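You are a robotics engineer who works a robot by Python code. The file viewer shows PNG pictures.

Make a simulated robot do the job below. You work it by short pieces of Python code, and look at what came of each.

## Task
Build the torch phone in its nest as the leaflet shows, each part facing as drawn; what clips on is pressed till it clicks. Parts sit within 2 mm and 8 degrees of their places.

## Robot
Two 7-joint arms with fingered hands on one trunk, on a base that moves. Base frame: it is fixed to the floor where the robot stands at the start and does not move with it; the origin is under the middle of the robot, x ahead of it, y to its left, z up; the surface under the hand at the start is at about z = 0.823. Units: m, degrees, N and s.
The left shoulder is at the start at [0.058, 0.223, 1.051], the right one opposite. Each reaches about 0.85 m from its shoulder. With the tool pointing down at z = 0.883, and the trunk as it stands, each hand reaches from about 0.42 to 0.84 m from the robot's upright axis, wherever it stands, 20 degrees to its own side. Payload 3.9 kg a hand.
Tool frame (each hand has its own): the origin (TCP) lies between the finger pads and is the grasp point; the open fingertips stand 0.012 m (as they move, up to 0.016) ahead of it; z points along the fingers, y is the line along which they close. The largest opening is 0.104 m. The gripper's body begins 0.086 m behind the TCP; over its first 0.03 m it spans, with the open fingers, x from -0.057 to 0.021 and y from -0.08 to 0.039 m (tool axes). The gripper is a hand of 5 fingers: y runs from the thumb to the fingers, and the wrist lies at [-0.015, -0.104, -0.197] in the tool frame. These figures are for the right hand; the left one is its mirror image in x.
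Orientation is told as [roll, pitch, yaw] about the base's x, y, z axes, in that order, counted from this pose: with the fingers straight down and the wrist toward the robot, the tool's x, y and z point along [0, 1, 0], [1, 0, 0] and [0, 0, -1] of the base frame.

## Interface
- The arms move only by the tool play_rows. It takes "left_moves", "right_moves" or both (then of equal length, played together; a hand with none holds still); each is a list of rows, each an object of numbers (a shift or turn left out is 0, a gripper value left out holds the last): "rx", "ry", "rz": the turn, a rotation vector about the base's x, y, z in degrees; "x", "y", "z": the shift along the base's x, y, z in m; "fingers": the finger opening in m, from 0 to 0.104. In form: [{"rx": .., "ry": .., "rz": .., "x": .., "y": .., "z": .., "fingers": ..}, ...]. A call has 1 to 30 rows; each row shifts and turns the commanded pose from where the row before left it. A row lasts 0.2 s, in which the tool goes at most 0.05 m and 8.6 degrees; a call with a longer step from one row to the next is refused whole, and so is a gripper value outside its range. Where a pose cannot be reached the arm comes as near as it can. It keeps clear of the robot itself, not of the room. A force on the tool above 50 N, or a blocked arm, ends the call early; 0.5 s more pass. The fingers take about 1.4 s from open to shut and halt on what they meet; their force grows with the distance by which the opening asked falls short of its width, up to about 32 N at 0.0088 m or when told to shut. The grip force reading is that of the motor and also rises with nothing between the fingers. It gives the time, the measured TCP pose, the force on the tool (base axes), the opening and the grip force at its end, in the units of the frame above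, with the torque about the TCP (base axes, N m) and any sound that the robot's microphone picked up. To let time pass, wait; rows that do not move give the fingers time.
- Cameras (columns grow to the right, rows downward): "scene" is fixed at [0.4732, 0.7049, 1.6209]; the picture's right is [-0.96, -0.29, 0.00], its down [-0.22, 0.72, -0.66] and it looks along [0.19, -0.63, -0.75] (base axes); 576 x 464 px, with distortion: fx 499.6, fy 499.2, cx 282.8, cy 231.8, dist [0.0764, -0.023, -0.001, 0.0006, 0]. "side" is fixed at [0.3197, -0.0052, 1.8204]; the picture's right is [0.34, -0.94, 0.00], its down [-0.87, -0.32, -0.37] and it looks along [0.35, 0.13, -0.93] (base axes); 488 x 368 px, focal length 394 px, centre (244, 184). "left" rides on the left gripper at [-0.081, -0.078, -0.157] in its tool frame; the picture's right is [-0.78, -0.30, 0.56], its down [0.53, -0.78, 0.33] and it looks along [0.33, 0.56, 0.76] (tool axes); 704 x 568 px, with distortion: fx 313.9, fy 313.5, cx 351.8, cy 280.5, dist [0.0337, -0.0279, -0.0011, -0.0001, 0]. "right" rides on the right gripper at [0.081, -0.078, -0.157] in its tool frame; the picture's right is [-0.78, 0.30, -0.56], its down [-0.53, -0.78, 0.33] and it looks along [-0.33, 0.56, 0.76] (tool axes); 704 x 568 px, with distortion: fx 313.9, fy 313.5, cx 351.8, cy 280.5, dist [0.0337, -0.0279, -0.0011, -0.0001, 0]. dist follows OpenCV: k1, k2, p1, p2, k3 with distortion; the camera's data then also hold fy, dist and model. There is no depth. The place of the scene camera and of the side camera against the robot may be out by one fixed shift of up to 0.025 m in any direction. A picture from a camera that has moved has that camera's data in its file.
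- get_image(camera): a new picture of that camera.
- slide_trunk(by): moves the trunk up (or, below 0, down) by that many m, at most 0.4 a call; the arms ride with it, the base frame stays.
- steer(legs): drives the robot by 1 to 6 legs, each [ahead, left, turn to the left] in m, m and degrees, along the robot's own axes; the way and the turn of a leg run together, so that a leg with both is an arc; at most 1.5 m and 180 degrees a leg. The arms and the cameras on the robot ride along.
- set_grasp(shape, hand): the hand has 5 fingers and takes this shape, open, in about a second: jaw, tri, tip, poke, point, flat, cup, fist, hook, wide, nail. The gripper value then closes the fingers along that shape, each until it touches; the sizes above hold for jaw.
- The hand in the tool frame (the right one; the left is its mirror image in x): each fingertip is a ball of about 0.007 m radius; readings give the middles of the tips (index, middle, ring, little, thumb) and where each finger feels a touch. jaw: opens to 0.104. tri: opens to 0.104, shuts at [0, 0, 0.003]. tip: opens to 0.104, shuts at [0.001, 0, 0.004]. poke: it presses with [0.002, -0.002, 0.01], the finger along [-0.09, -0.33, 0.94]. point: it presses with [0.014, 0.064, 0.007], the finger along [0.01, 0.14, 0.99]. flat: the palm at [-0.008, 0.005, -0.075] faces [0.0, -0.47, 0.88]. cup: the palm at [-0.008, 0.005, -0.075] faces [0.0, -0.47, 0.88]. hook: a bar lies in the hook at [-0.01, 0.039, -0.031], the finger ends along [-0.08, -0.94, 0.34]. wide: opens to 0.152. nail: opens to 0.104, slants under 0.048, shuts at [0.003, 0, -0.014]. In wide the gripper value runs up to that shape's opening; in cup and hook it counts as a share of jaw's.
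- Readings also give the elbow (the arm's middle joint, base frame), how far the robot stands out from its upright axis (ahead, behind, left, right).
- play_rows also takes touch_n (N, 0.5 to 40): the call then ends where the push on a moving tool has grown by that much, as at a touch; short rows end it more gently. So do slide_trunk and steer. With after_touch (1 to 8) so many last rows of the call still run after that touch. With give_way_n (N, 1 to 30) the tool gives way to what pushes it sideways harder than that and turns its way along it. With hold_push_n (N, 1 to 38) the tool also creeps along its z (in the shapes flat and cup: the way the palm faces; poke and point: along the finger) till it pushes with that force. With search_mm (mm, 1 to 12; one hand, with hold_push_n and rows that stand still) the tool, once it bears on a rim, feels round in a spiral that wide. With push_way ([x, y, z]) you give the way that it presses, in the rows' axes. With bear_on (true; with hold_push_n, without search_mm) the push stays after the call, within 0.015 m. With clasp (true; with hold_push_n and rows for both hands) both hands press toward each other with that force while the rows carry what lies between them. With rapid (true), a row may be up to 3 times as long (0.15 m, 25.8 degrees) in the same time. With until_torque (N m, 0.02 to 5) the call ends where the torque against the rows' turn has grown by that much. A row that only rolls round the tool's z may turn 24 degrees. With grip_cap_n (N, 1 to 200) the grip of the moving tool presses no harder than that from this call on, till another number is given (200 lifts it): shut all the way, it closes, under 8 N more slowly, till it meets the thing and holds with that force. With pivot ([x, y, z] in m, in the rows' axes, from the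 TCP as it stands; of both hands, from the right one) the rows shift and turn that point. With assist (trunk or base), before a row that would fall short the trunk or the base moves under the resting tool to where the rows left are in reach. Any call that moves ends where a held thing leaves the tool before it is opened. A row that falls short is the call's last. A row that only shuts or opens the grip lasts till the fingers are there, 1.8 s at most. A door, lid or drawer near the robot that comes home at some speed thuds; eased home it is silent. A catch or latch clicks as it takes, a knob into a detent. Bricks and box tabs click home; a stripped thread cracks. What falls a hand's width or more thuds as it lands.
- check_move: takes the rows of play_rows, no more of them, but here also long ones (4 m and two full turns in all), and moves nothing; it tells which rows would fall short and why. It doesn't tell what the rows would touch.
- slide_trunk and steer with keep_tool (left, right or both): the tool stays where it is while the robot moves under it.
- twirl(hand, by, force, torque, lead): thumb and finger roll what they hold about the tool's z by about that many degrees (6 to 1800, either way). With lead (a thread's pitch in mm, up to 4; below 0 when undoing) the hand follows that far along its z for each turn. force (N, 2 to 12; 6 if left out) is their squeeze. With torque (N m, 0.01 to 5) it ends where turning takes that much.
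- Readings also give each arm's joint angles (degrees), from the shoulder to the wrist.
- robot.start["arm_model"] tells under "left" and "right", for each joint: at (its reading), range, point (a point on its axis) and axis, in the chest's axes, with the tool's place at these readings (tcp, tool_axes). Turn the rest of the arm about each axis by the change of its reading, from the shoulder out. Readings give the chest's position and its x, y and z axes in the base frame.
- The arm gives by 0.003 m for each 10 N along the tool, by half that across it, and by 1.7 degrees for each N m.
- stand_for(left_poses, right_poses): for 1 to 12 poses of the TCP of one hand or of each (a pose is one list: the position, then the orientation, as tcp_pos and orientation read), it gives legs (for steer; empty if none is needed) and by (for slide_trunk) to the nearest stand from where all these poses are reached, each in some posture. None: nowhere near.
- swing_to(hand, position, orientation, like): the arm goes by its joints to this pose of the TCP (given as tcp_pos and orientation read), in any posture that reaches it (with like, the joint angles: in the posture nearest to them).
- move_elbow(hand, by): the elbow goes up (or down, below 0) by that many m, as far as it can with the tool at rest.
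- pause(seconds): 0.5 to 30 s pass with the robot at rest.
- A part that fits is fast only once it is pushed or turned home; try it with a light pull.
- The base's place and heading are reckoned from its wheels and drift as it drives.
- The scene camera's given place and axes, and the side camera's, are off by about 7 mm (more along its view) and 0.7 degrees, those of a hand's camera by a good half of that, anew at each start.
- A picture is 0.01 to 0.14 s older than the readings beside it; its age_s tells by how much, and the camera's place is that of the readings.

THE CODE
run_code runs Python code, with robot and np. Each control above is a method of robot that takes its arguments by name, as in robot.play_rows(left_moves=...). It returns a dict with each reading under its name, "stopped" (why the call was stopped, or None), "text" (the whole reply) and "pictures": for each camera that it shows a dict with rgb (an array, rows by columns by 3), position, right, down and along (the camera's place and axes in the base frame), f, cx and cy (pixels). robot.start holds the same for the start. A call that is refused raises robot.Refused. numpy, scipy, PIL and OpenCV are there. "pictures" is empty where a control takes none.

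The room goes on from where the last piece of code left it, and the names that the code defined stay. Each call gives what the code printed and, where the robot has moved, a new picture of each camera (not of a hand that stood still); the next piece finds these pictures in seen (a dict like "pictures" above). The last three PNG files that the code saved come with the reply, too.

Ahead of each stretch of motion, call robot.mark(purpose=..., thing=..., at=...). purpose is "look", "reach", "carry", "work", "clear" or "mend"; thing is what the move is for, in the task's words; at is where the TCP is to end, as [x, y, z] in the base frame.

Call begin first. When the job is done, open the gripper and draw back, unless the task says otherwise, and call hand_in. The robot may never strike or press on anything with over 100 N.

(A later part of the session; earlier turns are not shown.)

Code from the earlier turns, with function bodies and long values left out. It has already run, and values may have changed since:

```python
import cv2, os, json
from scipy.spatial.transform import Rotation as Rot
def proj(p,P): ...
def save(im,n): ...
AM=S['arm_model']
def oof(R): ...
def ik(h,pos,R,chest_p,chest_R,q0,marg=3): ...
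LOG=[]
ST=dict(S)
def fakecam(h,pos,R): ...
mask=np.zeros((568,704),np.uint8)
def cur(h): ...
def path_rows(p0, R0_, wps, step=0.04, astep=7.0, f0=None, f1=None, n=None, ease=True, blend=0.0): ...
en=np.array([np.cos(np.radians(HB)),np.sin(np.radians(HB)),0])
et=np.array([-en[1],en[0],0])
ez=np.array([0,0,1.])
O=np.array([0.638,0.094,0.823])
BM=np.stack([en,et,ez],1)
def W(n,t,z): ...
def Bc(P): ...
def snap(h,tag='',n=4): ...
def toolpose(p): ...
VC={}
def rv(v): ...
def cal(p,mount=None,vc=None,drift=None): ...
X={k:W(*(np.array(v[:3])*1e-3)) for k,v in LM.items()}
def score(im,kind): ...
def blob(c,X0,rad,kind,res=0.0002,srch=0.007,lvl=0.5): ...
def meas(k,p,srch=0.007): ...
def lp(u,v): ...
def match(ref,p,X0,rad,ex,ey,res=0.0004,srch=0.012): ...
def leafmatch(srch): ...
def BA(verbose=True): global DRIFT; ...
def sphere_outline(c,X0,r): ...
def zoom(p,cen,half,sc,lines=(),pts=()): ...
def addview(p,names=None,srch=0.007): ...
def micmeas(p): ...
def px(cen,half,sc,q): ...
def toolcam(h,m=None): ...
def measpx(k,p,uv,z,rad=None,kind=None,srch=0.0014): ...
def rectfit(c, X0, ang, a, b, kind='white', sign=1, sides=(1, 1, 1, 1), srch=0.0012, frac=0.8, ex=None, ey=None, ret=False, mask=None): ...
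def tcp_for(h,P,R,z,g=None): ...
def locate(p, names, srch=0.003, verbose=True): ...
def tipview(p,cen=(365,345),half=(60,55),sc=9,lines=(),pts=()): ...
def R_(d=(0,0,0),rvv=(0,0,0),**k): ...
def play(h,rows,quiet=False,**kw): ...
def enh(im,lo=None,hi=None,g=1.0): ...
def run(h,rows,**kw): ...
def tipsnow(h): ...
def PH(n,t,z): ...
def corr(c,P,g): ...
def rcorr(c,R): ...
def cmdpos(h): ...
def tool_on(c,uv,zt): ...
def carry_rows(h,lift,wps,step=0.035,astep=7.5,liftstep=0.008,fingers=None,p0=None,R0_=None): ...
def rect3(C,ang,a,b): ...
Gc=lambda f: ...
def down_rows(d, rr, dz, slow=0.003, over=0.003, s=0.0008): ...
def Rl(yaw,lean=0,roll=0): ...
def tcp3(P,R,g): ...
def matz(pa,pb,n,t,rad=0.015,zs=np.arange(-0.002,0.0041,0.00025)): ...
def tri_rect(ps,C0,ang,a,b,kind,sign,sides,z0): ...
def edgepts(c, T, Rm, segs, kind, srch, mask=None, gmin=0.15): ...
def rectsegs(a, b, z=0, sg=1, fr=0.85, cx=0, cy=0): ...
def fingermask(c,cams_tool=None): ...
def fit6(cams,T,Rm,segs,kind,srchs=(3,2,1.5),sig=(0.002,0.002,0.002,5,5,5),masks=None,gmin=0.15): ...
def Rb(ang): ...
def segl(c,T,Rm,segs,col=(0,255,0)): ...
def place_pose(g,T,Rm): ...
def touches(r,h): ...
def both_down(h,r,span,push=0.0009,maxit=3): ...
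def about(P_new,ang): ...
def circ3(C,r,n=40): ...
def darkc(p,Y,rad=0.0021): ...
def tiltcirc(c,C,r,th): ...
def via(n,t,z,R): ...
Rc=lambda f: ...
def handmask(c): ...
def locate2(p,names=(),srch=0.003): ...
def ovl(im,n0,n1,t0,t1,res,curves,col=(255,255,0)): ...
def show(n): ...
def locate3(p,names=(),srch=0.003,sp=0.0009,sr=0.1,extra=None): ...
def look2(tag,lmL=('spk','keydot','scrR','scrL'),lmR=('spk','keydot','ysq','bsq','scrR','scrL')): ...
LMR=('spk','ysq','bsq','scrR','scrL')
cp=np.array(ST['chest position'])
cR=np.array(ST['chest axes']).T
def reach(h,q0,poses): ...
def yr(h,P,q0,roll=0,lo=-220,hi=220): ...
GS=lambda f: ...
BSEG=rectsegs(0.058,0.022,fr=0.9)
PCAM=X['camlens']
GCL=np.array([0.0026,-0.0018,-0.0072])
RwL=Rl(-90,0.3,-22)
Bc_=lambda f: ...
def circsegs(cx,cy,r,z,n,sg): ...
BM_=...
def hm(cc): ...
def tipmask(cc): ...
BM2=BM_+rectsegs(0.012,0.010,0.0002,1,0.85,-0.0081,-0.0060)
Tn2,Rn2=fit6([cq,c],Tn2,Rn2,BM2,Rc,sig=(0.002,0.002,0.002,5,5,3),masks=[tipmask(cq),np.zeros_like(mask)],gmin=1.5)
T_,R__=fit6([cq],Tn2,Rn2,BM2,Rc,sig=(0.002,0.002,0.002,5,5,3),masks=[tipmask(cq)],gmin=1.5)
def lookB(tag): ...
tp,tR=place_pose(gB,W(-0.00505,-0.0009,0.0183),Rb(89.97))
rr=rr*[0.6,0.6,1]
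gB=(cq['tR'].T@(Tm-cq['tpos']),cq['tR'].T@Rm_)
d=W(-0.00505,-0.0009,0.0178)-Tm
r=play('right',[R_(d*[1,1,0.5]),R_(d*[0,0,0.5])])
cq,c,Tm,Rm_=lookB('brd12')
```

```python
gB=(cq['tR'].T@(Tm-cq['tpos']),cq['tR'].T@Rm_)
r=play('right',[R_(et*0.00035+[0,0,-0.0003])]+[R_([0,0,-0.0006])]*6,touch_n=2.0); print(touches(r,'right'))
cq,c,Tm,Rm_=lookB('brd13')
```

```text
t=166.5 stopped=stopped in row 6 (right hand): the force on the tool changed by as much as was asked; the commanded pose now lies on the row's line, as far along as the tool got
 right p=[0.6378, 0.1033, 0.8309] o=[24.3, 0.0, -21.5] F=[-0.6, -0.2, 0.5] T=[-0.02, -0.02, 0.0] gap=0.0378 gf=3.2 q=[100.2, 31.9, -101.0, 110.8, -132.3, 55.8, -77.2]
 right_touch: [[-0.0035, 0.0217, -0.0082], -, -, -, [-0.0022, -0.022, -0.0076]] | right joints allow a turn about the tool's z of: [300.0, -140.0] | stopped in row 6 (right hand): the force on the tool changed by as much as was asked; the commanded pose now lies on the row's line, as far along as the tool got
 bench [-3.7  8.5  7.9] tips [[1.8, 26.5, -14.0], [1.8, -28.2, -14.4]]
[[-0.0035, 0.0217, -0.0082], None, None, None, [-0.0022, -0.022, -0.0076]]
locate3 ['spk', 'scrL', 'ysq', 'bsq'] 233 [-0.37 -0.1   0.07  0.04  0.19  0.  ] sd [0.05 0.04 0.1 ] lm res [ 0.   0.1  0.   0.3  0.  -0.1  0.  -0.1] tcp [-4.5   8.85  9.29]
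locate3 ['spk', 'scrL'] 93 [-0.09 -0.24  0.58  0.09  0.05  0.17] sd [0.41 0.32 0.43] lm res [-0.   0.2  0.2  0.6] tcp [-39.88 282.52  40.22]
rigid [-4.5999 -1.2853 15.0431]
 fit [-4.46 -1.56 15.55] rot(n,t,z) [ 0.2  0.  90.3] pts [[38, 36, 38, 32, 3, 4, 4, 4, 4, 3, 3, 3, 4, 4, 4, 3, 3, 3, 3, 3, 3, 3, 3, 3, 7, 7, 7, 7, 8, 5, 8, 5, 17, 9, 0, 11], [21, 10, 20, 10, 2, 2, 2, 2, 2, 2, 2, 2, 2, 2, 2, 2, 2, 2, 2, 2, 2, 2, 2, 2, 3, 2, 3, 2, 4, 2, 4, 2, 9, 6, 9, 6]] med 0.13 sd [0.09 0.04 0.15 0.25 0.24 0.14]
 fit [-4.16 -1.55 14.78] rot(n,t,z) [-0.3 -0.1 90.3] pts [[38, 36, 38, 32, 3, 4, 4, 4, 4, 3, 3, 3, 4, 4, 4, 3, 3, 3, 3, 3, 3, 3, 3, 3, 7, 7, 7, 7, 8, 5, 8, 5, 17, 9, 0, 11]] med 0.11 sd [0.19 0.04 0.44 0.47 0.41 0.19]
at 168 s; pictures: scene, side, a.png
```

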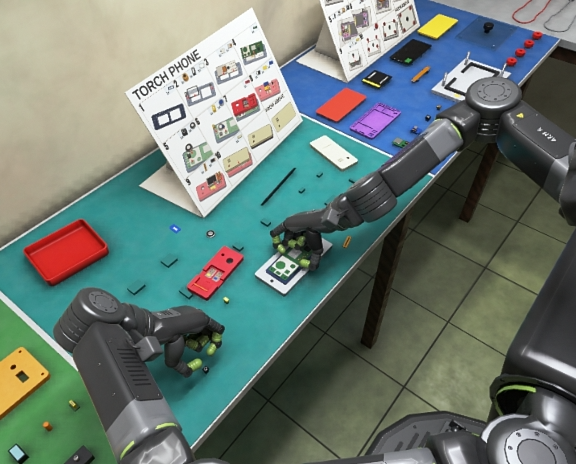

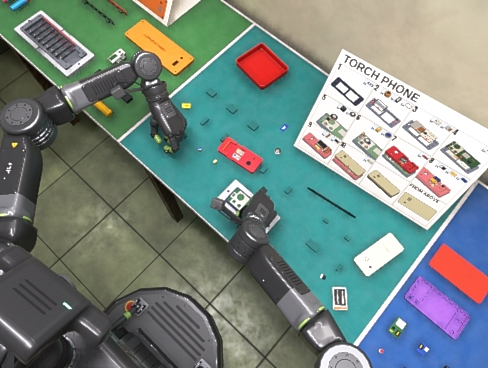

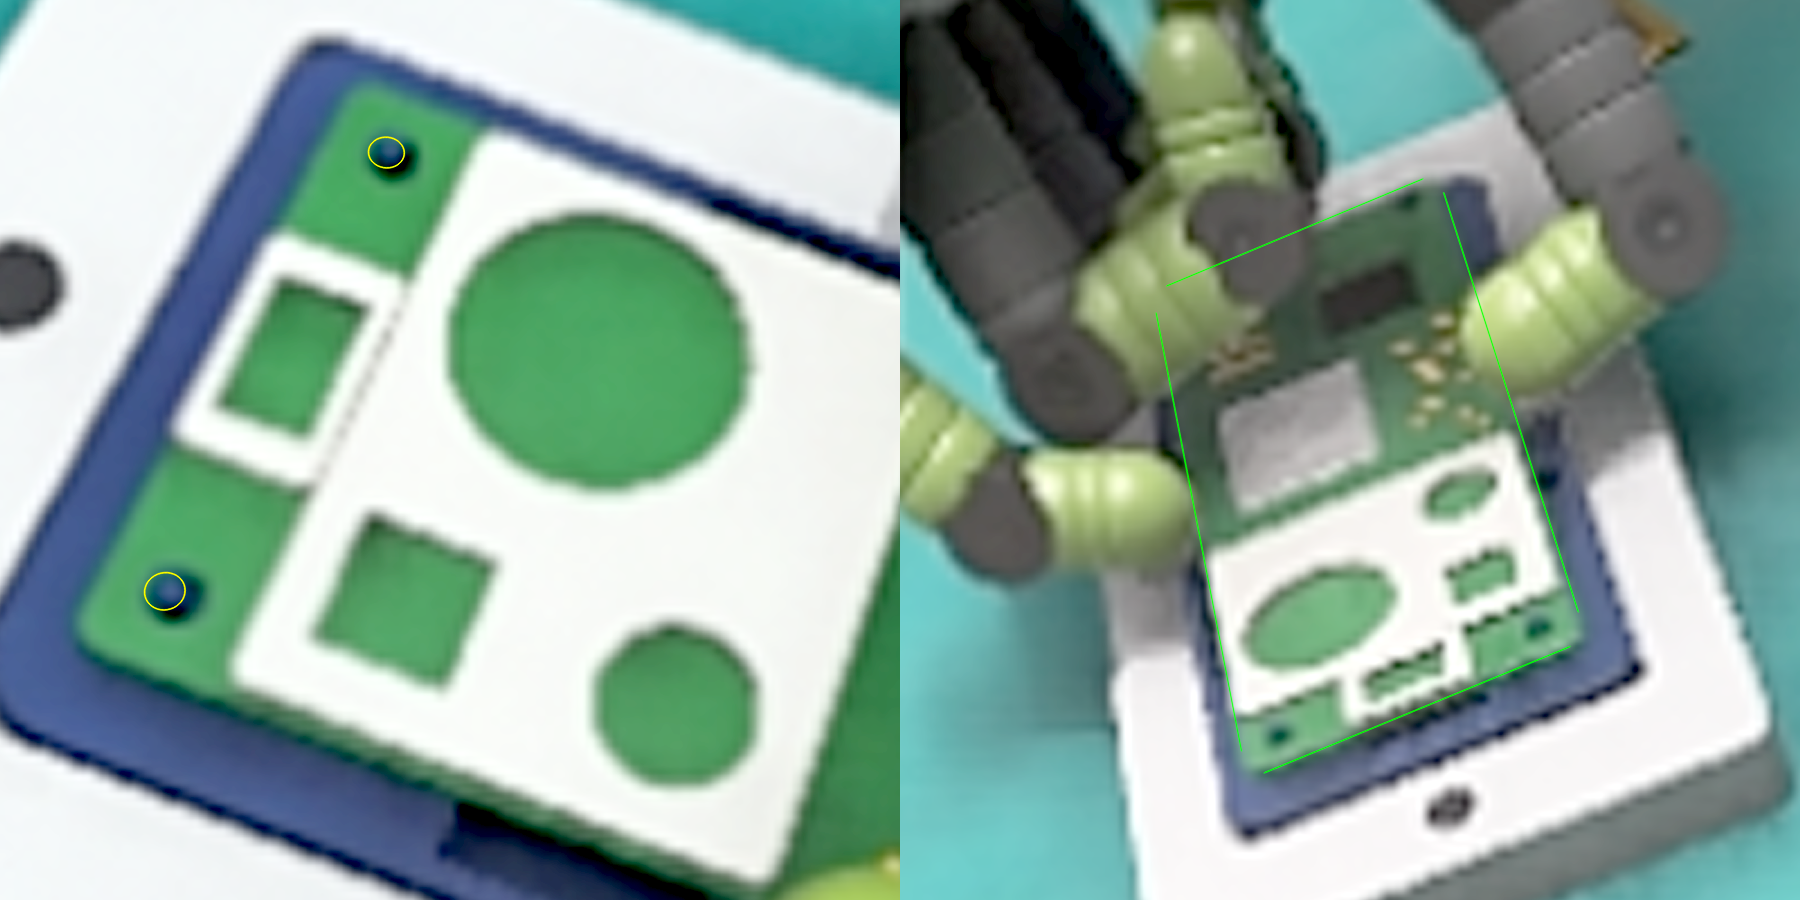

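```python
seats=np.array([W(0.0035,0.034,0.018),W(-0.0174,0.039,0.018),W(-0.005,0.052,0.018),W(-0.017,0.021,0.018),W(-0.005,0.071,0.011),W(-0.005,-0.073,0.011),W(0.022,0.062,0.02),W(-0.032,0.062,0.02),W(-0.032,-0.062,0.02)])
q0=np.array(ST['right_joint angles']); res=[]
mk=cv2.dilate(mask,np.ones((15,15),np.uint8))
for n_ in (-0.02,0.02,0.06):
  for t_ in (-0.16,-0.2):
    for yaw in (12,25,35):
      for roll in (22,32,42):
        P_=W(n_,t_,0.035); R__=Rl(yaw,0,roll); fc=fakecam('right',P_,R__); u_=proj(fc,seats)
        ok=((u_>20)&(u_<[684,548])).all() and not mk[u_[:,1].astype(int),u_[:,0].astype(int)].any()
        if not ok: continue
        q,e=ik('right',P_,R__,cp,cR,q0); rg=np.array(AM['right']['range']); mg=np.minimum(q-rg[:,0],rg[:,1]-q).min()
        if e<1: res.append((round(np.linalg.norm(fc['position']-seats[0]),3),n_,t_,yaw,roll,round(mg),np.round(q).astype(int).tolist(),u_[0].round().tolist(),(Bc(fc['position'])*1000).round().tolist()))
for x_ in sorted(res): print(x_)
```

```text
(np.float64(0.293), -0.02, -0.16, 12, 22, 28, [104, 61, -100, 116, -106, 44, -122], [138.0, 180.0], [-100.0, -160.0, 211.0])
(np.float64(0.293), 0.02, -0.16, 25, 22, 17, [98, 55, -92, 100, -85, 45, -155], [144.0, 178.0], [-58.0, -178.0, 211.0])
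(np.float64(0.301), 0.02, -0.16, 12, 32, 36, [100, 59, -97, 104, -90, 36, -136], [115.0, 243.0], [-53.0, -190.0, 211.0])
(np.float64(0.304), -0.02, -0.16, 25, 22, 23, [96, 60, -90, 109, -91, 46, -149], [194.0, 159.0], [-98.0, -178.0, 211.0])
(np.float64(0.308), 0.06, -0.16, 25, 32, 5, [81, 49, -69, 84, -79, 54, -167], [114.0, 235.0], [-5.0, -206.0, 211.0])
(np.float64(0.311), -0.02, -0.16, 12, 32, 31, [98, 64, -95, 113, -96, 37, -130], [158.0, 212.0], [-93.0, -190.0, 211.0])
(np.float64(0.312), -0.02, -0.16, 35, 22, 6, [89, 58, -80, 104, -82, 52, -166], [234.0, 151.0], [-93.0, -191.0, 211.0])
(np.float64(0.312), 0.02, -0.16, 25, 32, 10, [83, 55, -74, 95, -79, 50, -162], [163.0, 210.0], [-45.0, -206.0, 211.0])
(np.float64(0.316), 0.06, -0.16, 12, 42, 20, [79, 54, -71, 91, -80, 42, -152], [102.0, 308.0], [-7.0, -220.0, 206.0])
(np.float64(0.32), -0.02, -0.16, 25, 32, 15, [86, 62, -79, 105, -80, 46, -157], [206.0, 188.0], [-85.0, -206.0, 211.0])
(np.float64(0.32), 0.02, -0.16, 12, 42, 26, [82, 61, -78, 101, -81, 37, -146], [144.0, 271.0], [-47.0, -220.0, 206.0])
(np.float64(0.321), -0.02, -0.2, 12, 22, 30, [102, 67, -97, 114, -100, 44, -132], [97.0, 153.0], [-100.0, -200.0, 211.0])
(np.float64(0.323), 0.02, -0.2, 25, 22, 10, [91, 59, -83, 98, -83, 50, -162], [115.0, 147.0], [-58.0, -218.0, 211.0])
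(np.float64(0.326), -0.02, -0.16, 35, 32, 3, [56, 46, -34, 98, -90, 74, -169], [242.0, 176.0], [-76.0, -217.0, 211.0])
(np.float64(0.329), -0.02, -0.16, 12, 42, 31, [86, 66, -85, 110, -84, 33, -141], [180.0, 240.0], [-87.0, -220.0, 206.0])
(np.float64(0.329), 0.02, -0.16, 25, 42, 4, [73, 54, -62, 91, -71, 53, -168], [184.0, 238.0], [-32.0, -234.0, 206.0])
(np.float64(0.333), -0.02, -0.2, 25, 22, 14, [102, 65, -97, 108, -82, 44, -158], [164.0, 131.0], [-98.0, -218.0, 211.0])
(np.float64(0.336), -0.02, -0.16, 25, 42, 7, [76, 61, -70, 101, -69, 46, -165], [221.0, 214.0], [-72.0, -234.0, 206.0])
(np.float64(0.341), -0.02, -0.2, 12, 32, 31, [96, 69, -93, 111, -88, 38, -141], [124.0, 194.0], [-93.0, -230.0, 211.0])
(np.float64(0.344), 0.02, -0.2, 25, 32, 3, [80, 59, -69, 93, -75, 53, -169], [138.0, 187.0], [-45.0, -246.0, 211.0])
(np.float64(0.351), -0.02, -0.2, 25, 32, 6, [84, 66, -76, 103, -74, 48, -166], [181.0, 168.0], [-85.0, -246.0, 211.0])
(np.float64(0.353), 0.02, -0.2, 12, 42, 13, [91, 65, -89, 98, -67, 35, -159], [115.0, 257.0], [-47.0, -260.0, 206.0])
(np.float64(0.361), -0.02, -0.2, 12, 42, 20, [82, 71, -80, 107, -75, 35, -152], [151.0, 228.0], [-87.0, -260.0, 206.0])
(np.float64(0.368), -0.02, -0.2, 25, 42, 3, [60, 61, -48, 98, -72, 57, -169], [199.0, 198.0], [-72.0, -274.0, 206.0])
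at 168 s; pictures: none, as the robot has not moved
```

```python
robot.mark(purpose='clear',thing='board',at=W(0.0,-0.145,0.035).tolist())
r=play('right',[R_(fingers=0.046)],quiet=True)
RoR=Rl(12,0,22)
rowsR=carry_rows('right',0.014,[(W(-0.003,-0.03,0.04),Rl(3,0,22)),(W(0.0,-0.145,0.035),RoR)],fingers=0.018,step=0.035)
for x_ in rowsR[2:4]: x_['fingers']=0.046
r=run('right',rowsR)
robot.mark(purpose='reach',thing='camera',at=tcp3(PCAM-[0,0,0.0017],RwL,GCL).tolist())
pl_,Rl_=cur('left')
r=run('left',path_rows(pl_,Rl_,[(tcp3(PCAM+[0,0,0.005],RwL,GCL),RwL)],n=3))
p61=snap('left','cam1'); c=locate3(p61,['camlens','spk','scrR','scrL'])
q61=snap('right','cam1r'); cq=locate3(q61,LMR)
Tb,Rbd=fit6([cq,c],W(-0.0047,-0.0012,0.0149),Rb(90),BM2,Rc,sig=(0.002,0.002,0.002,5,5,3),masks=[hm(cq),hm(c)],gmin=1.5)
print('corner at',Bc(c['tpos']+c['tR']@GCL)*1000, rcorr(c,RwL))
save(np.hstack([zoom(c,(350,340),(45,50),9,[(proj(c,rect3(PCAM,90,0.00415,0.00415)),(255,255,0))]),zoom(cq,proj(cq,Tb),(70,50),9,segl(cq,Tb,Rbd,BM2,(255,0,0)))[:,:1000]]),'a.png')
```

```text
t=171.2 stopped=None
 right p=[0.5819, -0.0407, 0.8582] o=[22.2, -0.1, -10.5] F=[-0.7, -0.8, 0.5] T=[-0.03, 0.0, 0.0] gap=0.0199 gf=3.6 q=[109.1, 57.6, -103.6, 112.7, -104.1, 42.7, -121.4]
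 right joints allow a turn about the tool's z of: [340.0, -20.0]
 bench [  -0.3 -145.9   35.2] tips [[2.9, 15.6, -13.0], [2.2, -17.8, -15.7]]
t=172.3 stopped=None
 left p=[0.7101, 0.3707, 0.8346] o=[-22.0, -0.6, -112.4] F=[-0.3, -0.5, -0.1] T=[0.04, -0.02, -0.01] gap=0.0142 gf=0.0 q=[94.1, 49.1, -86.4, 66.9, 129.0, -94.4, -64.7]
 left joints allow a turn about the tool's z of: [30.0, -220.0]
 bench [-39.3 283.2  11.6] tips [[-3.4, 13.4, -13.8], [-3.3, -15.7, -14.1]]
locate3 ['scrL'] 142 [ 0.01 -2.05  1.02  0.03  0.01  0.02] sd [0.3  0.53 0.48] lm res [0.1 0.8] tcp [-38.73 281.63  12.73]
locate3 ['spk', 'ysq', 'bsq', 'scrR', 'scrL'] 316 [-0.15 -0.04  0.56  0.11  0.18 -0.05] sd [0.08 0.06 0.22] lm res [ 0.2  0.   0.1  0.   0.2 -0.1  0.3  0.3  0.2  0.5] tcp [  -0.52 -145.84   36.17]
 fit [-4.43 -1.65 15.54] rot(n,t,z) [-0.1  0.1 90.2] pts [[23, 28, 35, 26, 3, 2, 3, 3, 4, 4, 3, 2, 2, 3, 4, 3, 2, 2, 3, 3, 2, 2, 3, 3, 6, 6, 6, 5, 7, 4, 7, 4, 16, 19, 16, 18], [21, 10, 18, 10, 2, 2, 2, 2, 2, 2, 2, 2, 2, 2, 2, 2, 2, 2, 2, 2, 2, 2, 2, 2, 4, 2, 4, 2, 5, 2, 4, 2, 10, 6, 2, 5]] med 0.16 sd [0.08 0.07 0.12 0.18 0.25 0.14]
corner at [-33.6221 283.4927  18.4182] [ 0.2234 -0.0897 -0.0965]
at 172 s; pictures: scene, right, left, side, a.png
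```

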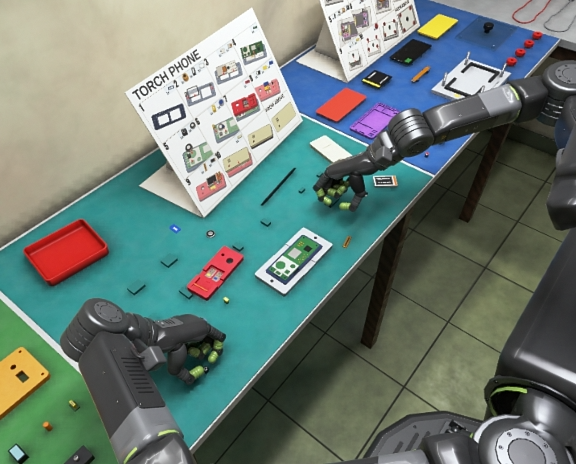

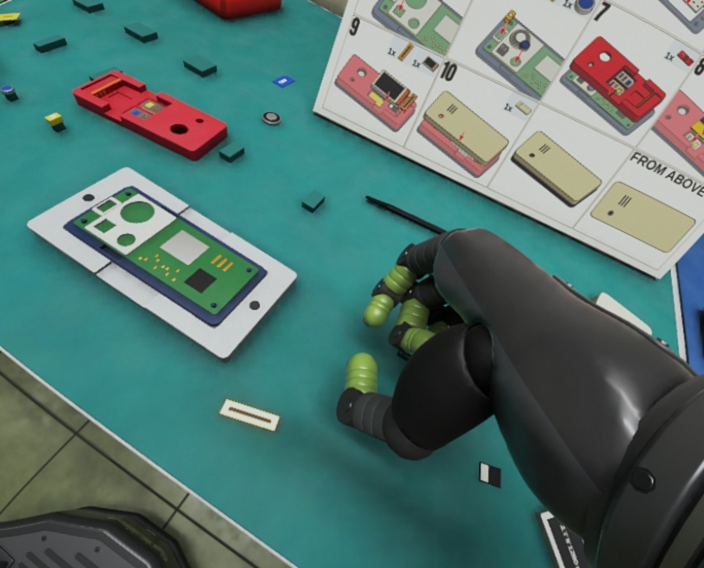

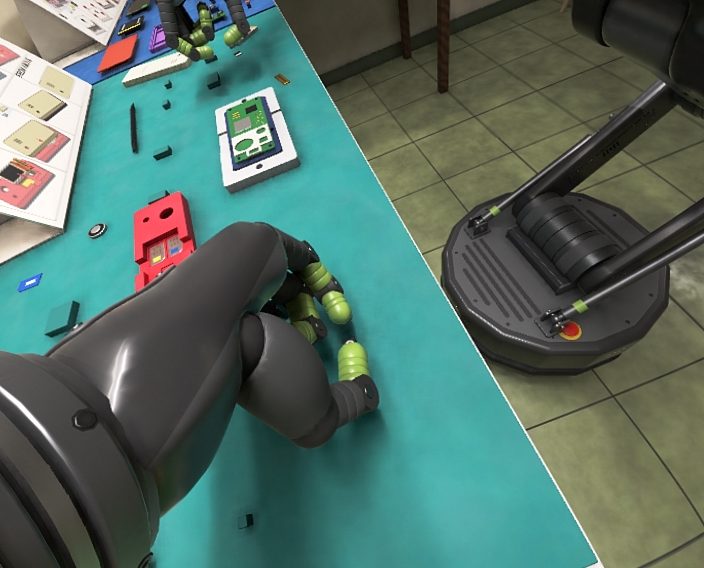

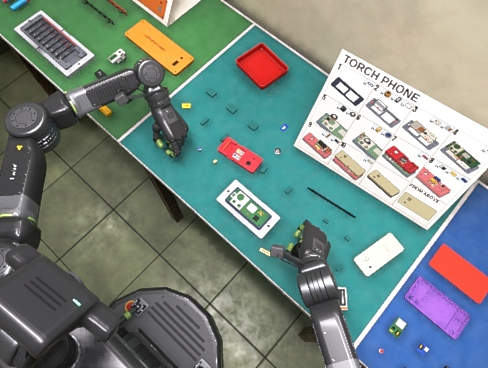

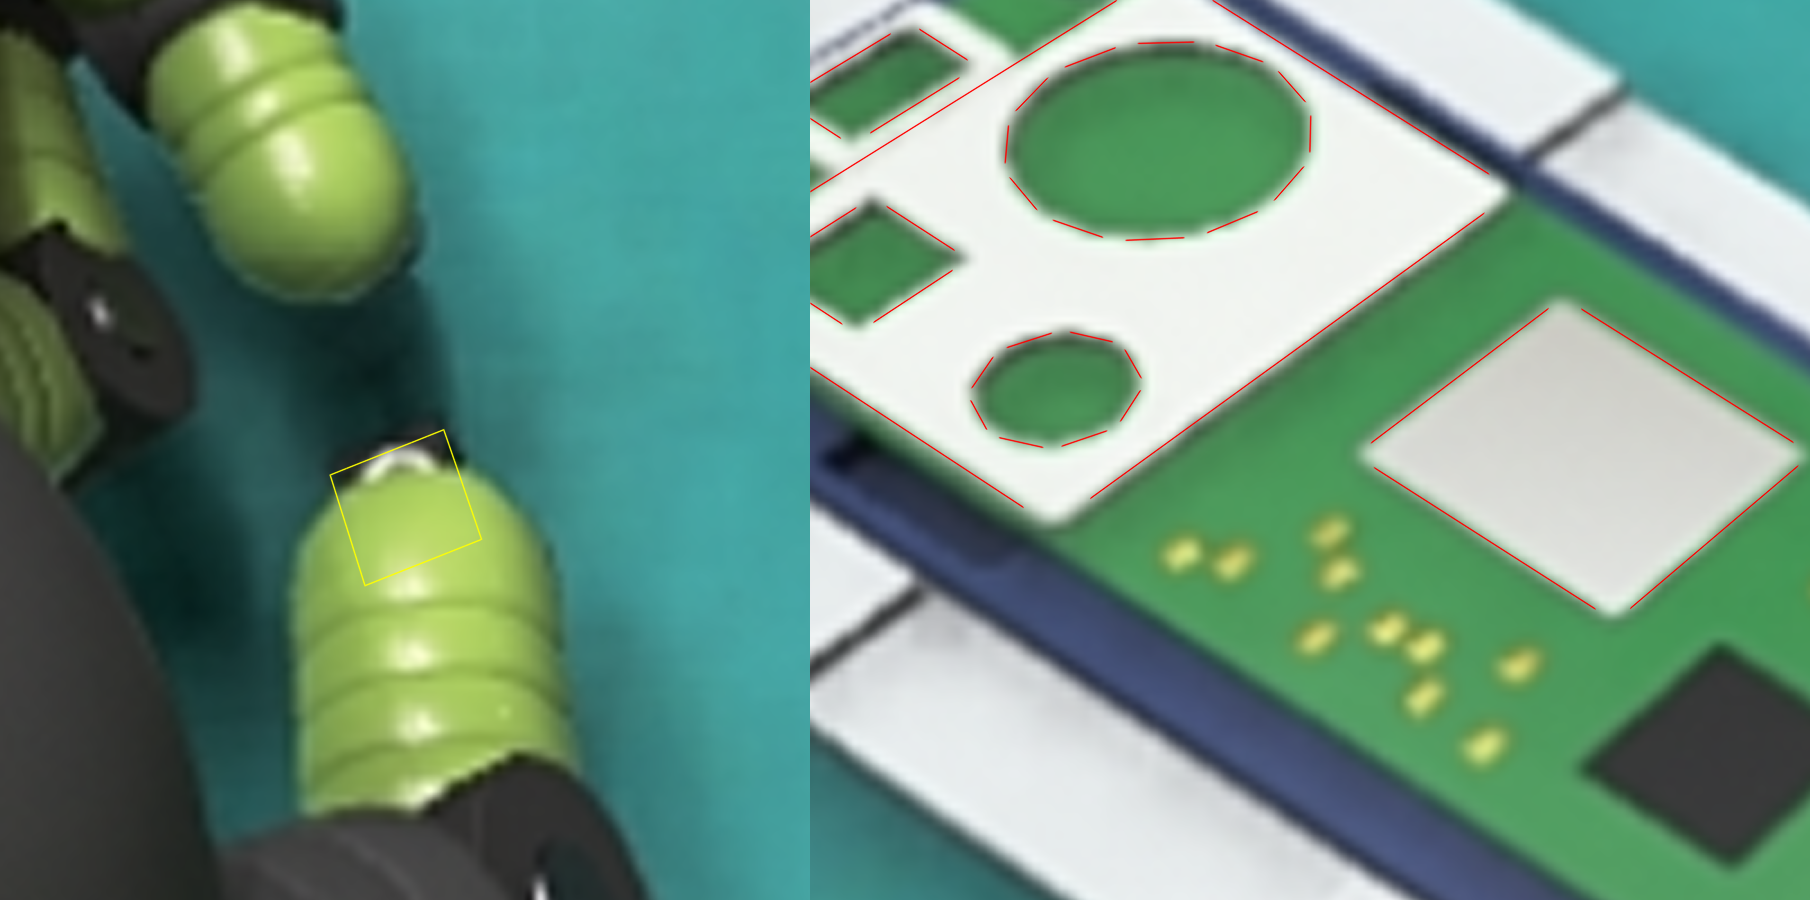

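```python
GSL=np.array([0.0010,-0.0015,-0.0072])
print(Bc(cmdpos('left')[0])*1000)
d=en*0.0007+ez*(-0.0082)
r=play('left',[R_(d*[1,1,0.6]),R_(d*[0,0,0.4]),R_(),R_(fingers=0.0)],grip_cap_n=2.2); print(touches(r,'left'))
p62=snap('left','cam2'); c=locate3(p62,['camlens','spk','scrR','scrL'],sp=0.0004)
for t_ in touches(r,'left'):
    if t_: print((Bc(c['tpos']+c['tR']@np.array(t_))*1000).round(1))
save(enh(zoom(c,(350,335),(35,35),12,[(proj(c,rect3(PCAM,90,0.00415,0.00415)),(255,255,0))]),g=0.7),'a.png')
```

```text
[-38.9297 281.07    11.9251]
t=174.1 stopped=None
 left p=[0.7108, 0.3688, 0.827] o=[-22.0, -0.5, -112.4] F=[0.2, -1.2, 0.4] T=[-0.03, 0.0, -0.02] gap=0.0038 gf=2.2 q=[93.2, 48.7, -86.4, 66.3, 128.7, -94.0, -65.4]
 left_touch: [[0.0001, 0.0021, -0.0086], -, -, -, [0.0021, -0.0052, -0.0079]] | left joints allow a turn about the tool's z of: [30.0, -220.0]
 bench [-37.9 281.7   4. ] tips [[-4.2, 7.1, -11.9], [-1.7, -12.1, -16.0]]
[[0.0001, 0.0021, -0.0086], None, None, None, [0.0021, -0.0052, -0.0079]]
locate3 ['spk', 'scrL'] 144 [-0.61  0.13  0.5   0.12  0.06  0.05] sd [0.26 0.24 0.26] lm res [-0.1  0.3  0.2  0.7] tcp [-37.95 281.86   5.37]
[-34.6 279.8  13.3]
[-33.  287.1  11.9]
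at 174 s; pictures: scene, left, side, a.png
```

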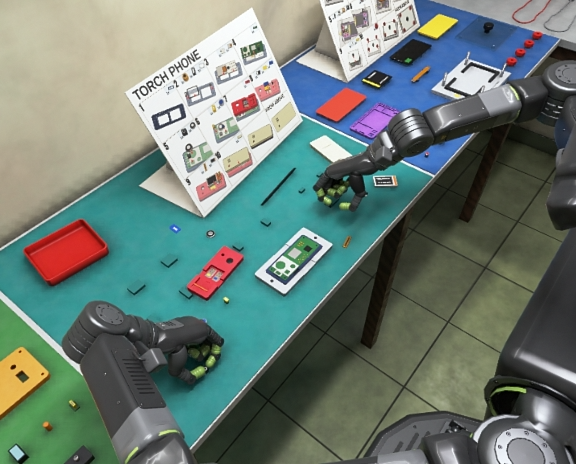

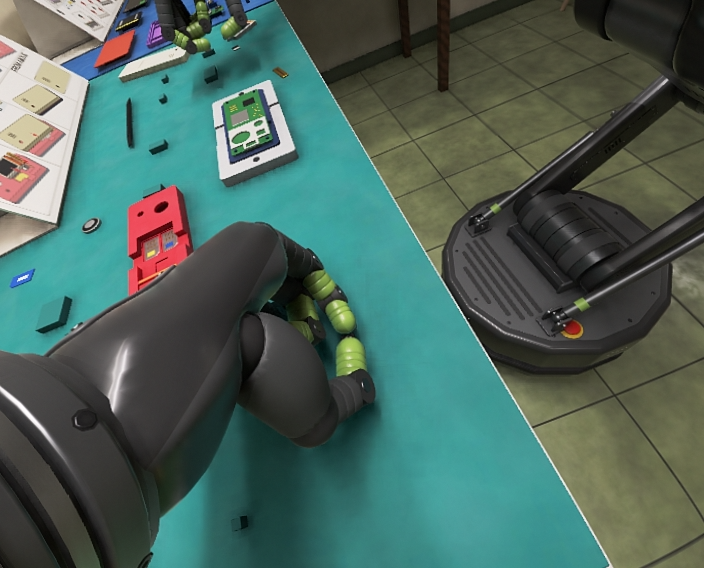

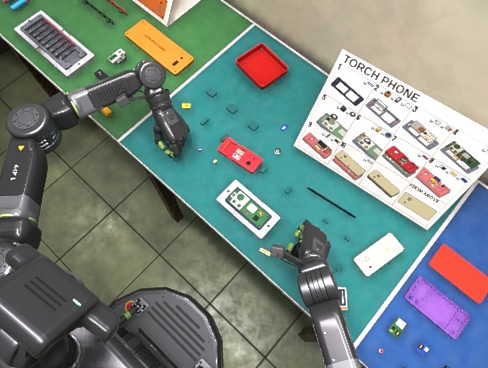

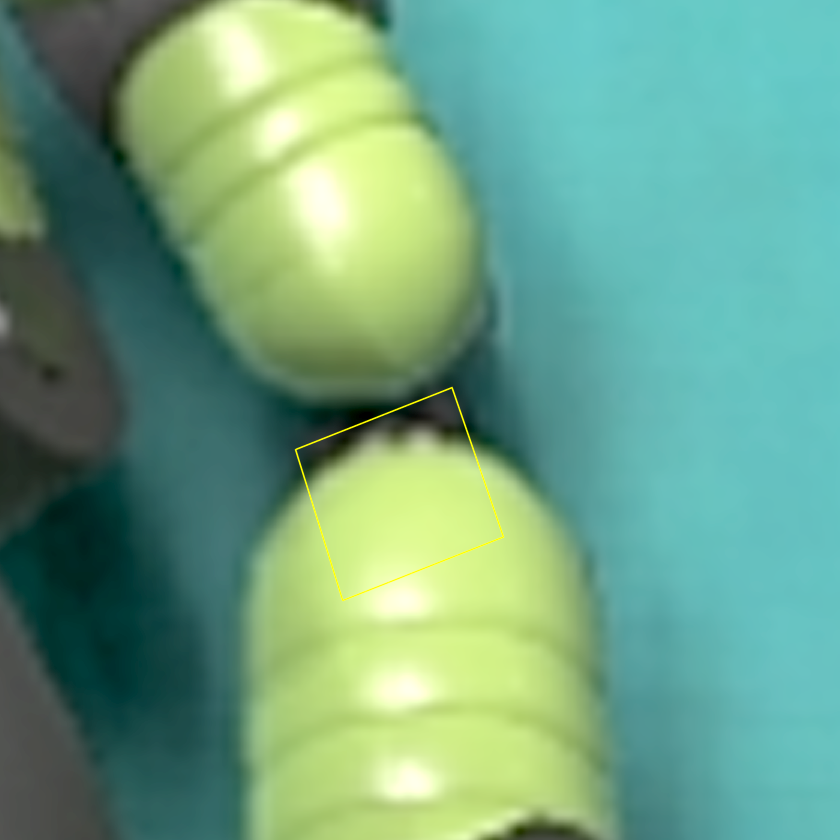

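```python
X['camlens_old']=X.pop('camlens')
robot.mark(purpose='carry',thing='camera',at=W(-0.016,0.035,0.013).tolist())
r=play('left',[R_([0,0,0.002]),R_([0,0,0.003])]); print(touches(r,'left'))
p63=snap('left','cam3'); c=locate3(p63,['spk','scrR','scrL'],sp=0.0004)
save(np.hstack([enh(zoom(cal(p62),(350,335),(30,30),12),g=0.6),enh(zoom(c,(350,335),(30,30),12),g=0.6)]),'a.png')
```

```text
t=175.1 stopped=None
 left p=[0.7094, 0.3695, 0.8319] o=[-22.0, -0.5, -112.5] F=[-0.1, 0.1, -0.2] T=[0.01, 0.01, 0.0] gap=0.0033 gf=2.2 q=[93.9, 48.6, -87.7, 66.1, 129.4, -93.8, -65.6]
 left_touch: [[0.0009, 0.0022, -0.0079], -, -, -, [0.0023, -0.0065, -0.0084]] | left joints allow a turn about the tool's z of: [30.0, -220.0]
 bench [-39.5 281.9   8.9] tips [[-4.2, 7.1, -11.9], [-1.7, -12.1, -16.0]]
[[0.0009, 0.0022, -0.0079], None, None, None, [0.0023, -0.0065, -0.0084]]
locate3 ['spk', 'scrL'] 143 [-0.03 -0.98  1.3   0.09  0.08  0.15] sd [0.25 0.27 0.31] lm res [-0.   0.2  0.1  0.7] tcp [-38.19 282.04   9.99]
at 175 s; pictures: scene, left, side, a.png
```

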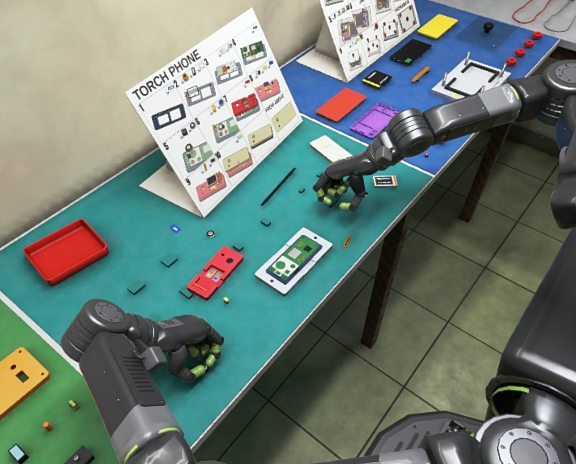

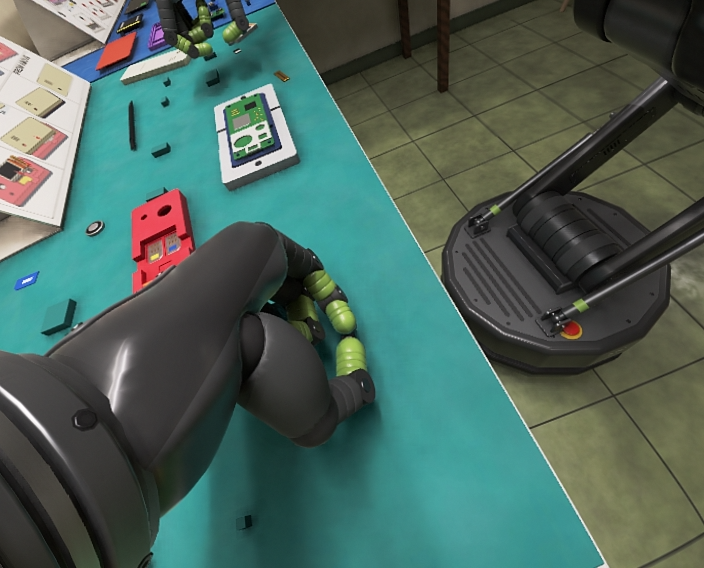

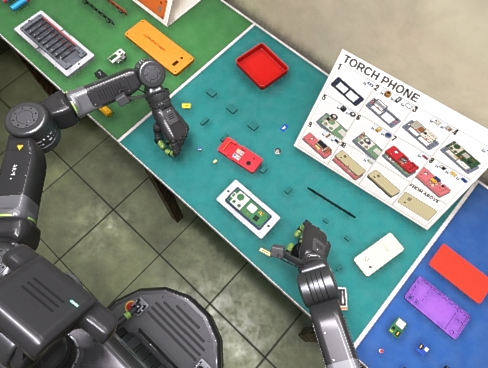

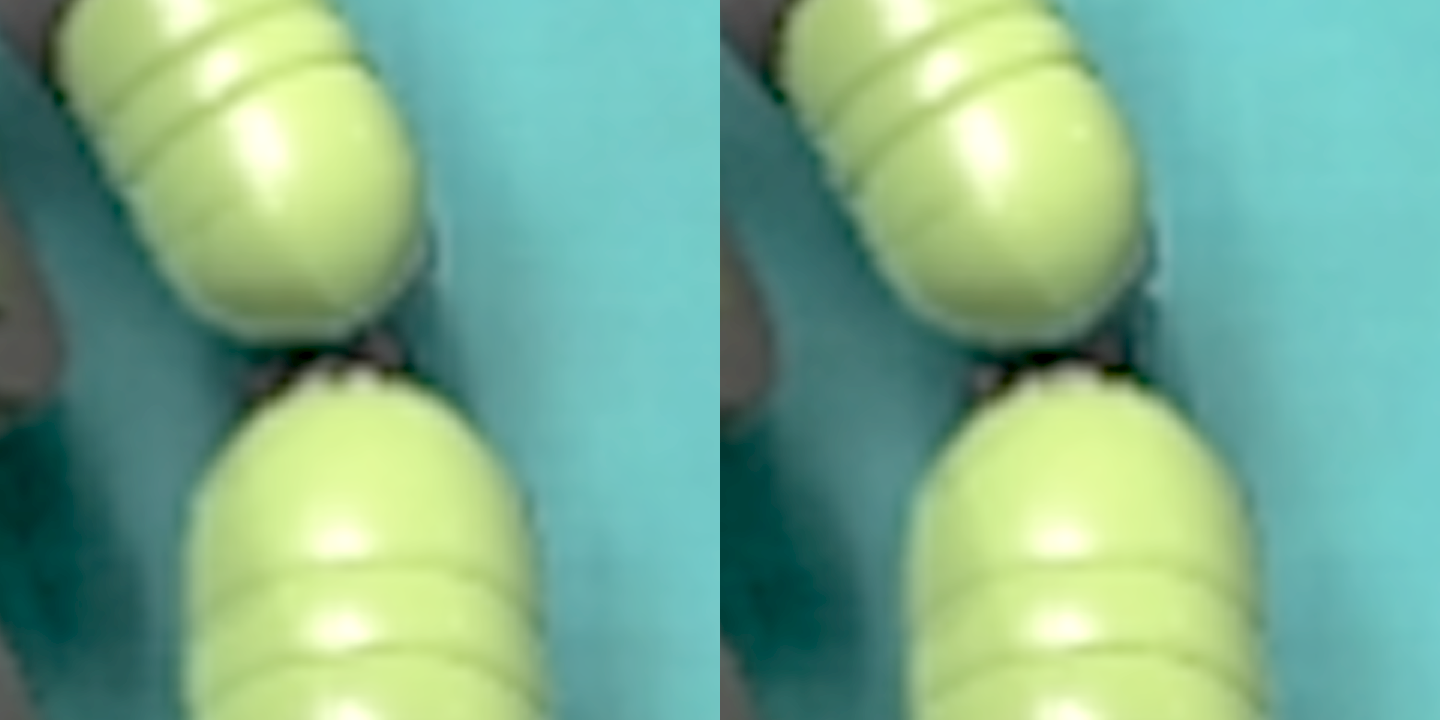

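```python
R62=cal(p62)['tR']
gC=(R62.T@(BM@np.array([0.0034,0.0016,0.0077])),R62.T@Rb(0))
def seat(x,y,z): return Tb+Rb(90.2)@np.array([x,y,0])*1e-3+[0,0,O[2]+z*1e-3-Tb[2]]
SCAM=seat(40,12.5,21.3); print(Bc(SCAM)*1000)
tp,tR=place_pose(gC,SCAM+[0,0,0.0045],Rb(90.2))
pl_,Rl_=cur('left'); pl_=c['tpos']-[0,0,0.0005]
R1=Rl(-25,0.3,-22)
rows=path_rows(pl_,Rl_,[(W(-0.028,0.115,0.016),R1),(tp+et*0.018+ez*0.003,Rl(-3,0.3,-22)),(tp,tR)],step=0.03,astep=8.2)
print(len(rows),Bc(tp)*1000,oof(tR))
r=run('left',rows); print(touches(r,'left'))
p64=snap('left','cam4',n=3); c=locate3(p64,['spk','scrR','scrL']); q64=snap('right','cam4r'); cq=locate3(q64,LMR)
Tn=c['tpos']+c['tR']@gC[0]; Rn=c['tR']@gC[1]; print(Bc(Tn)*1000)
def boxsegs(a,b,h):
    return rectsegs(a,b,0,1,1.0)+rectsegs(a,b,-h,1,1.0)+[(np.array([i*a,j*b,0]),np.array([i*a,j*b,-h]),0) for i in(1,-1) for j in(1,-1)]
CB=boxsegs(0.00415,0.00415,0.006)
save(np.hstack([enh(zoom(c,(350,340),(36,36),12,segl(c,Tn,Rn,CB)+segl(c,Tb,Rbd,BM_,(255,0,0))),g=0.7),enh(zoom(cq,proj(cq,Tn),(24,24),18,segl(cq,Tn,Rn,CB)+segl(cq,Tb,Rbd,BM_,(255,0,0))),g=0.7)]),'a.png')
```

```text
[-17.0681  38.3088  21.3   ]
13 [-15.4562  34.9144  18.1   ] [-22.1538  -0.4735 -22.1333]
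t=178.2 stopped=None
 left p=[0.6363, 0.1306, 0.8411] o=[-22.4, -0.4, -22.3] F=[0.3, 0.2, 0.0] T=[-0.02, 0.02, 0.0] gap=0.0033 gf=1.9 q=[101.6, 38.1, -98.8, 116.3, 49.9, -58.7, 98.6]
 left_touch: [[0.0006, 0.0021, -0.0075], -, -, -, [0.002, -0.0063, -0.0077]] | left joints allow a turn about the tool's z of: [40.0, -110.0]
 bench [-15.6  33.2  18.1] tips [[-4.2, 7.1, -11.9], [-1.7, -12.1, -16.0]]
[[0.0006, 0.0021, -0.0075], None, None, None, [0.002, -0.0063, -0.0077]]
locate3 ['spk', 'scrR'] 192 [ 0.12 -0.03 -0.52  0.02 -0.01  0.02] sd [0.06 0.13 0.24] lm res [-0.   0.   0.   0.2] tcp [-14.84  33.35  17.59]
locate3 ['spk', 'ysq', 'bsq', 'scrR', 'scrL'] 242 [ 0.13  0.43 -0.17  0.05  0.18 -0.01] sd [0.08 0.06 0.23] lm res [ 0.1  0.   0.1  0.   0.1 -0.   0.4  0.3  0.2  0.4] tcp [  -0.55 -146.44   36.03]
[-16.4342  36.7826  25.2739]
at 178 s; pictures: scene, left, side, a.png
```

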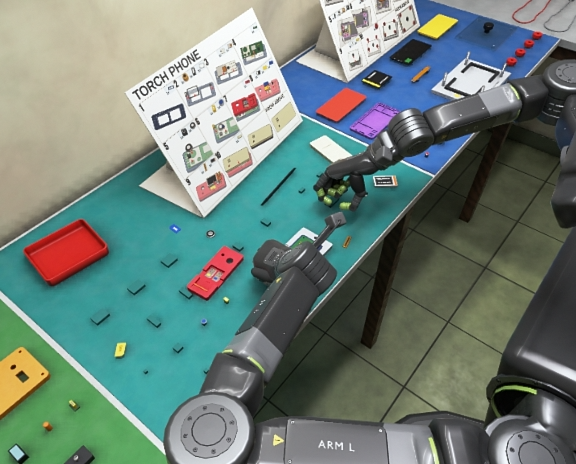

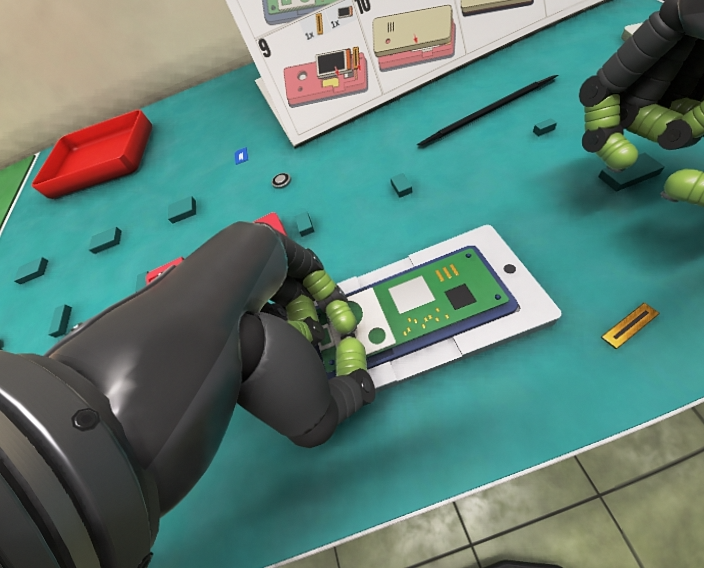

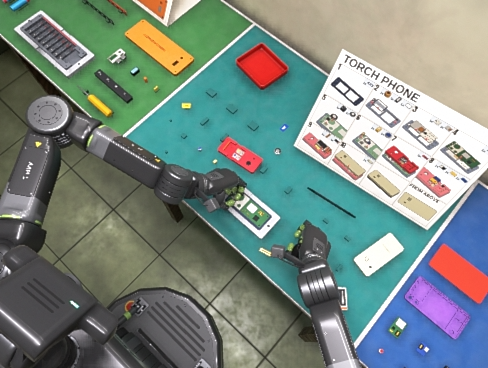

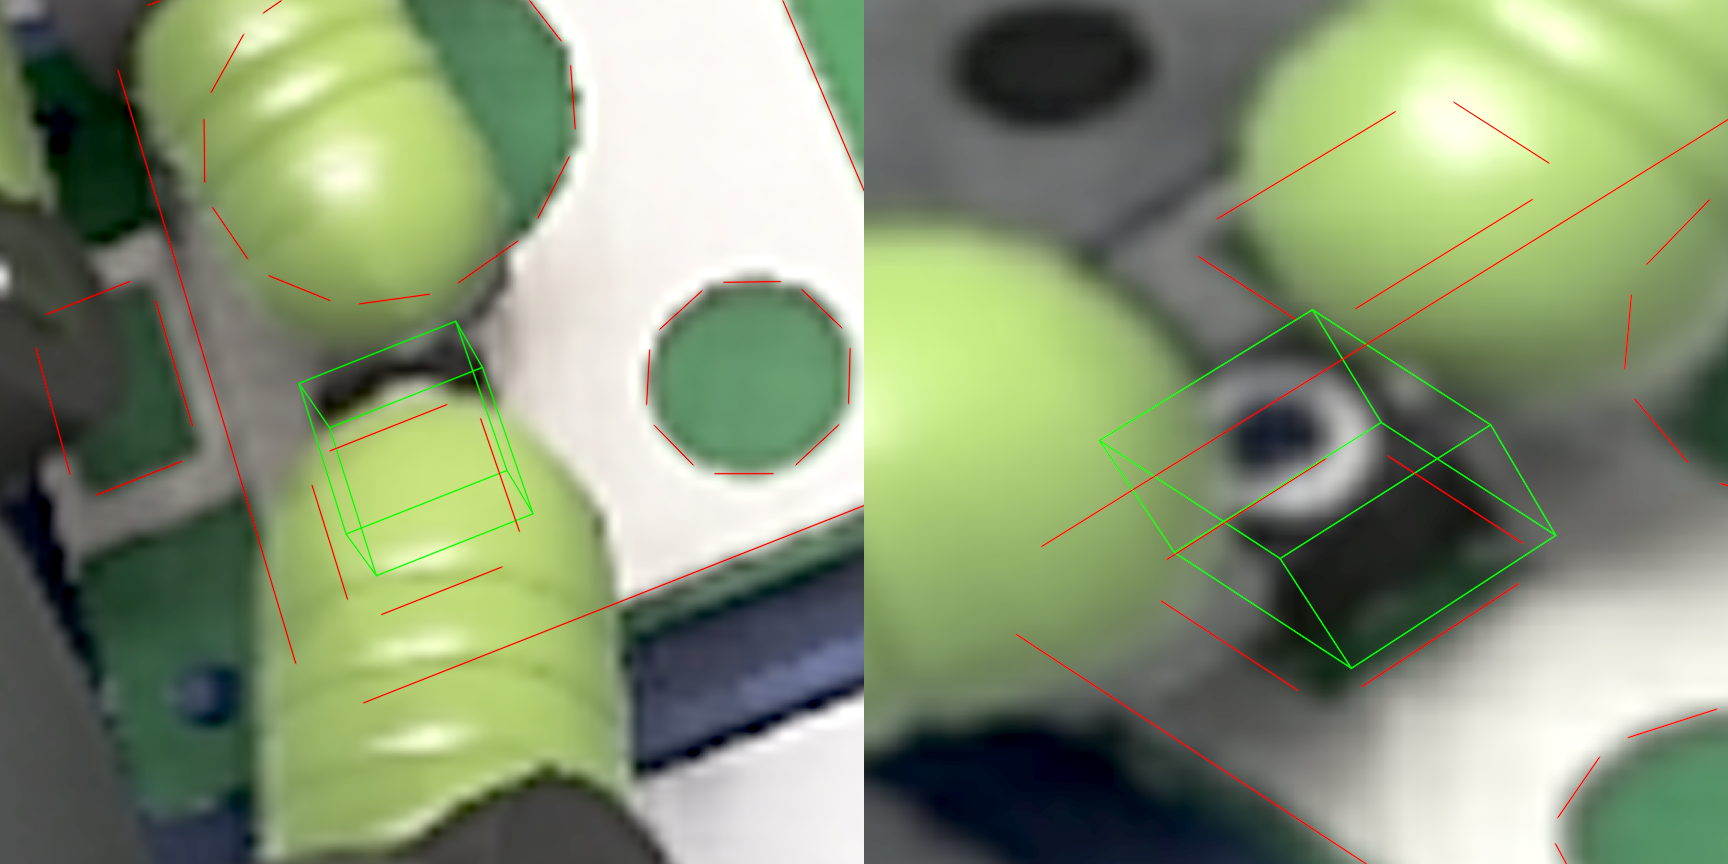

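```python
q64b=snap('right','cam4r2',n=12); VC[q64b['id']]=VC[q64['id']]; cq=cal(q64b)
p64b=snap('left','cam4l2',n=8); VC[p64b['id']]=VC[p64['id']]; c=cal(p64b)
Pold=X['camlens_old']
ims=[]
for i in (11,58,6,50):
    cc=cal(LOG[i]); u_=proj(cc,Pold)
    ims.append(enh(zoom(cc,u_+[2,3],(18,18),12,segl(cc,Pold-[0,0,0.001],Rb(0),boxsegs(0.0042,0.0042,0.005))+[(proj(cc,circ3(Pold,0.003)),(255,255,0))]),g=0.5))
u0=proj(cq,Tn)
big=np.hstack([enh(zoom(cq,u0,(16,16),27),0,140,0.6),enh(zoom(c,(348,336),(16,16),27),0,200,0.6)])
save(np.vstack([np.hstack(ims),big]),'a.png'); print(u0)
```

```text
[101.1031 217.3091]
at 178 s; pictures: a.png
```

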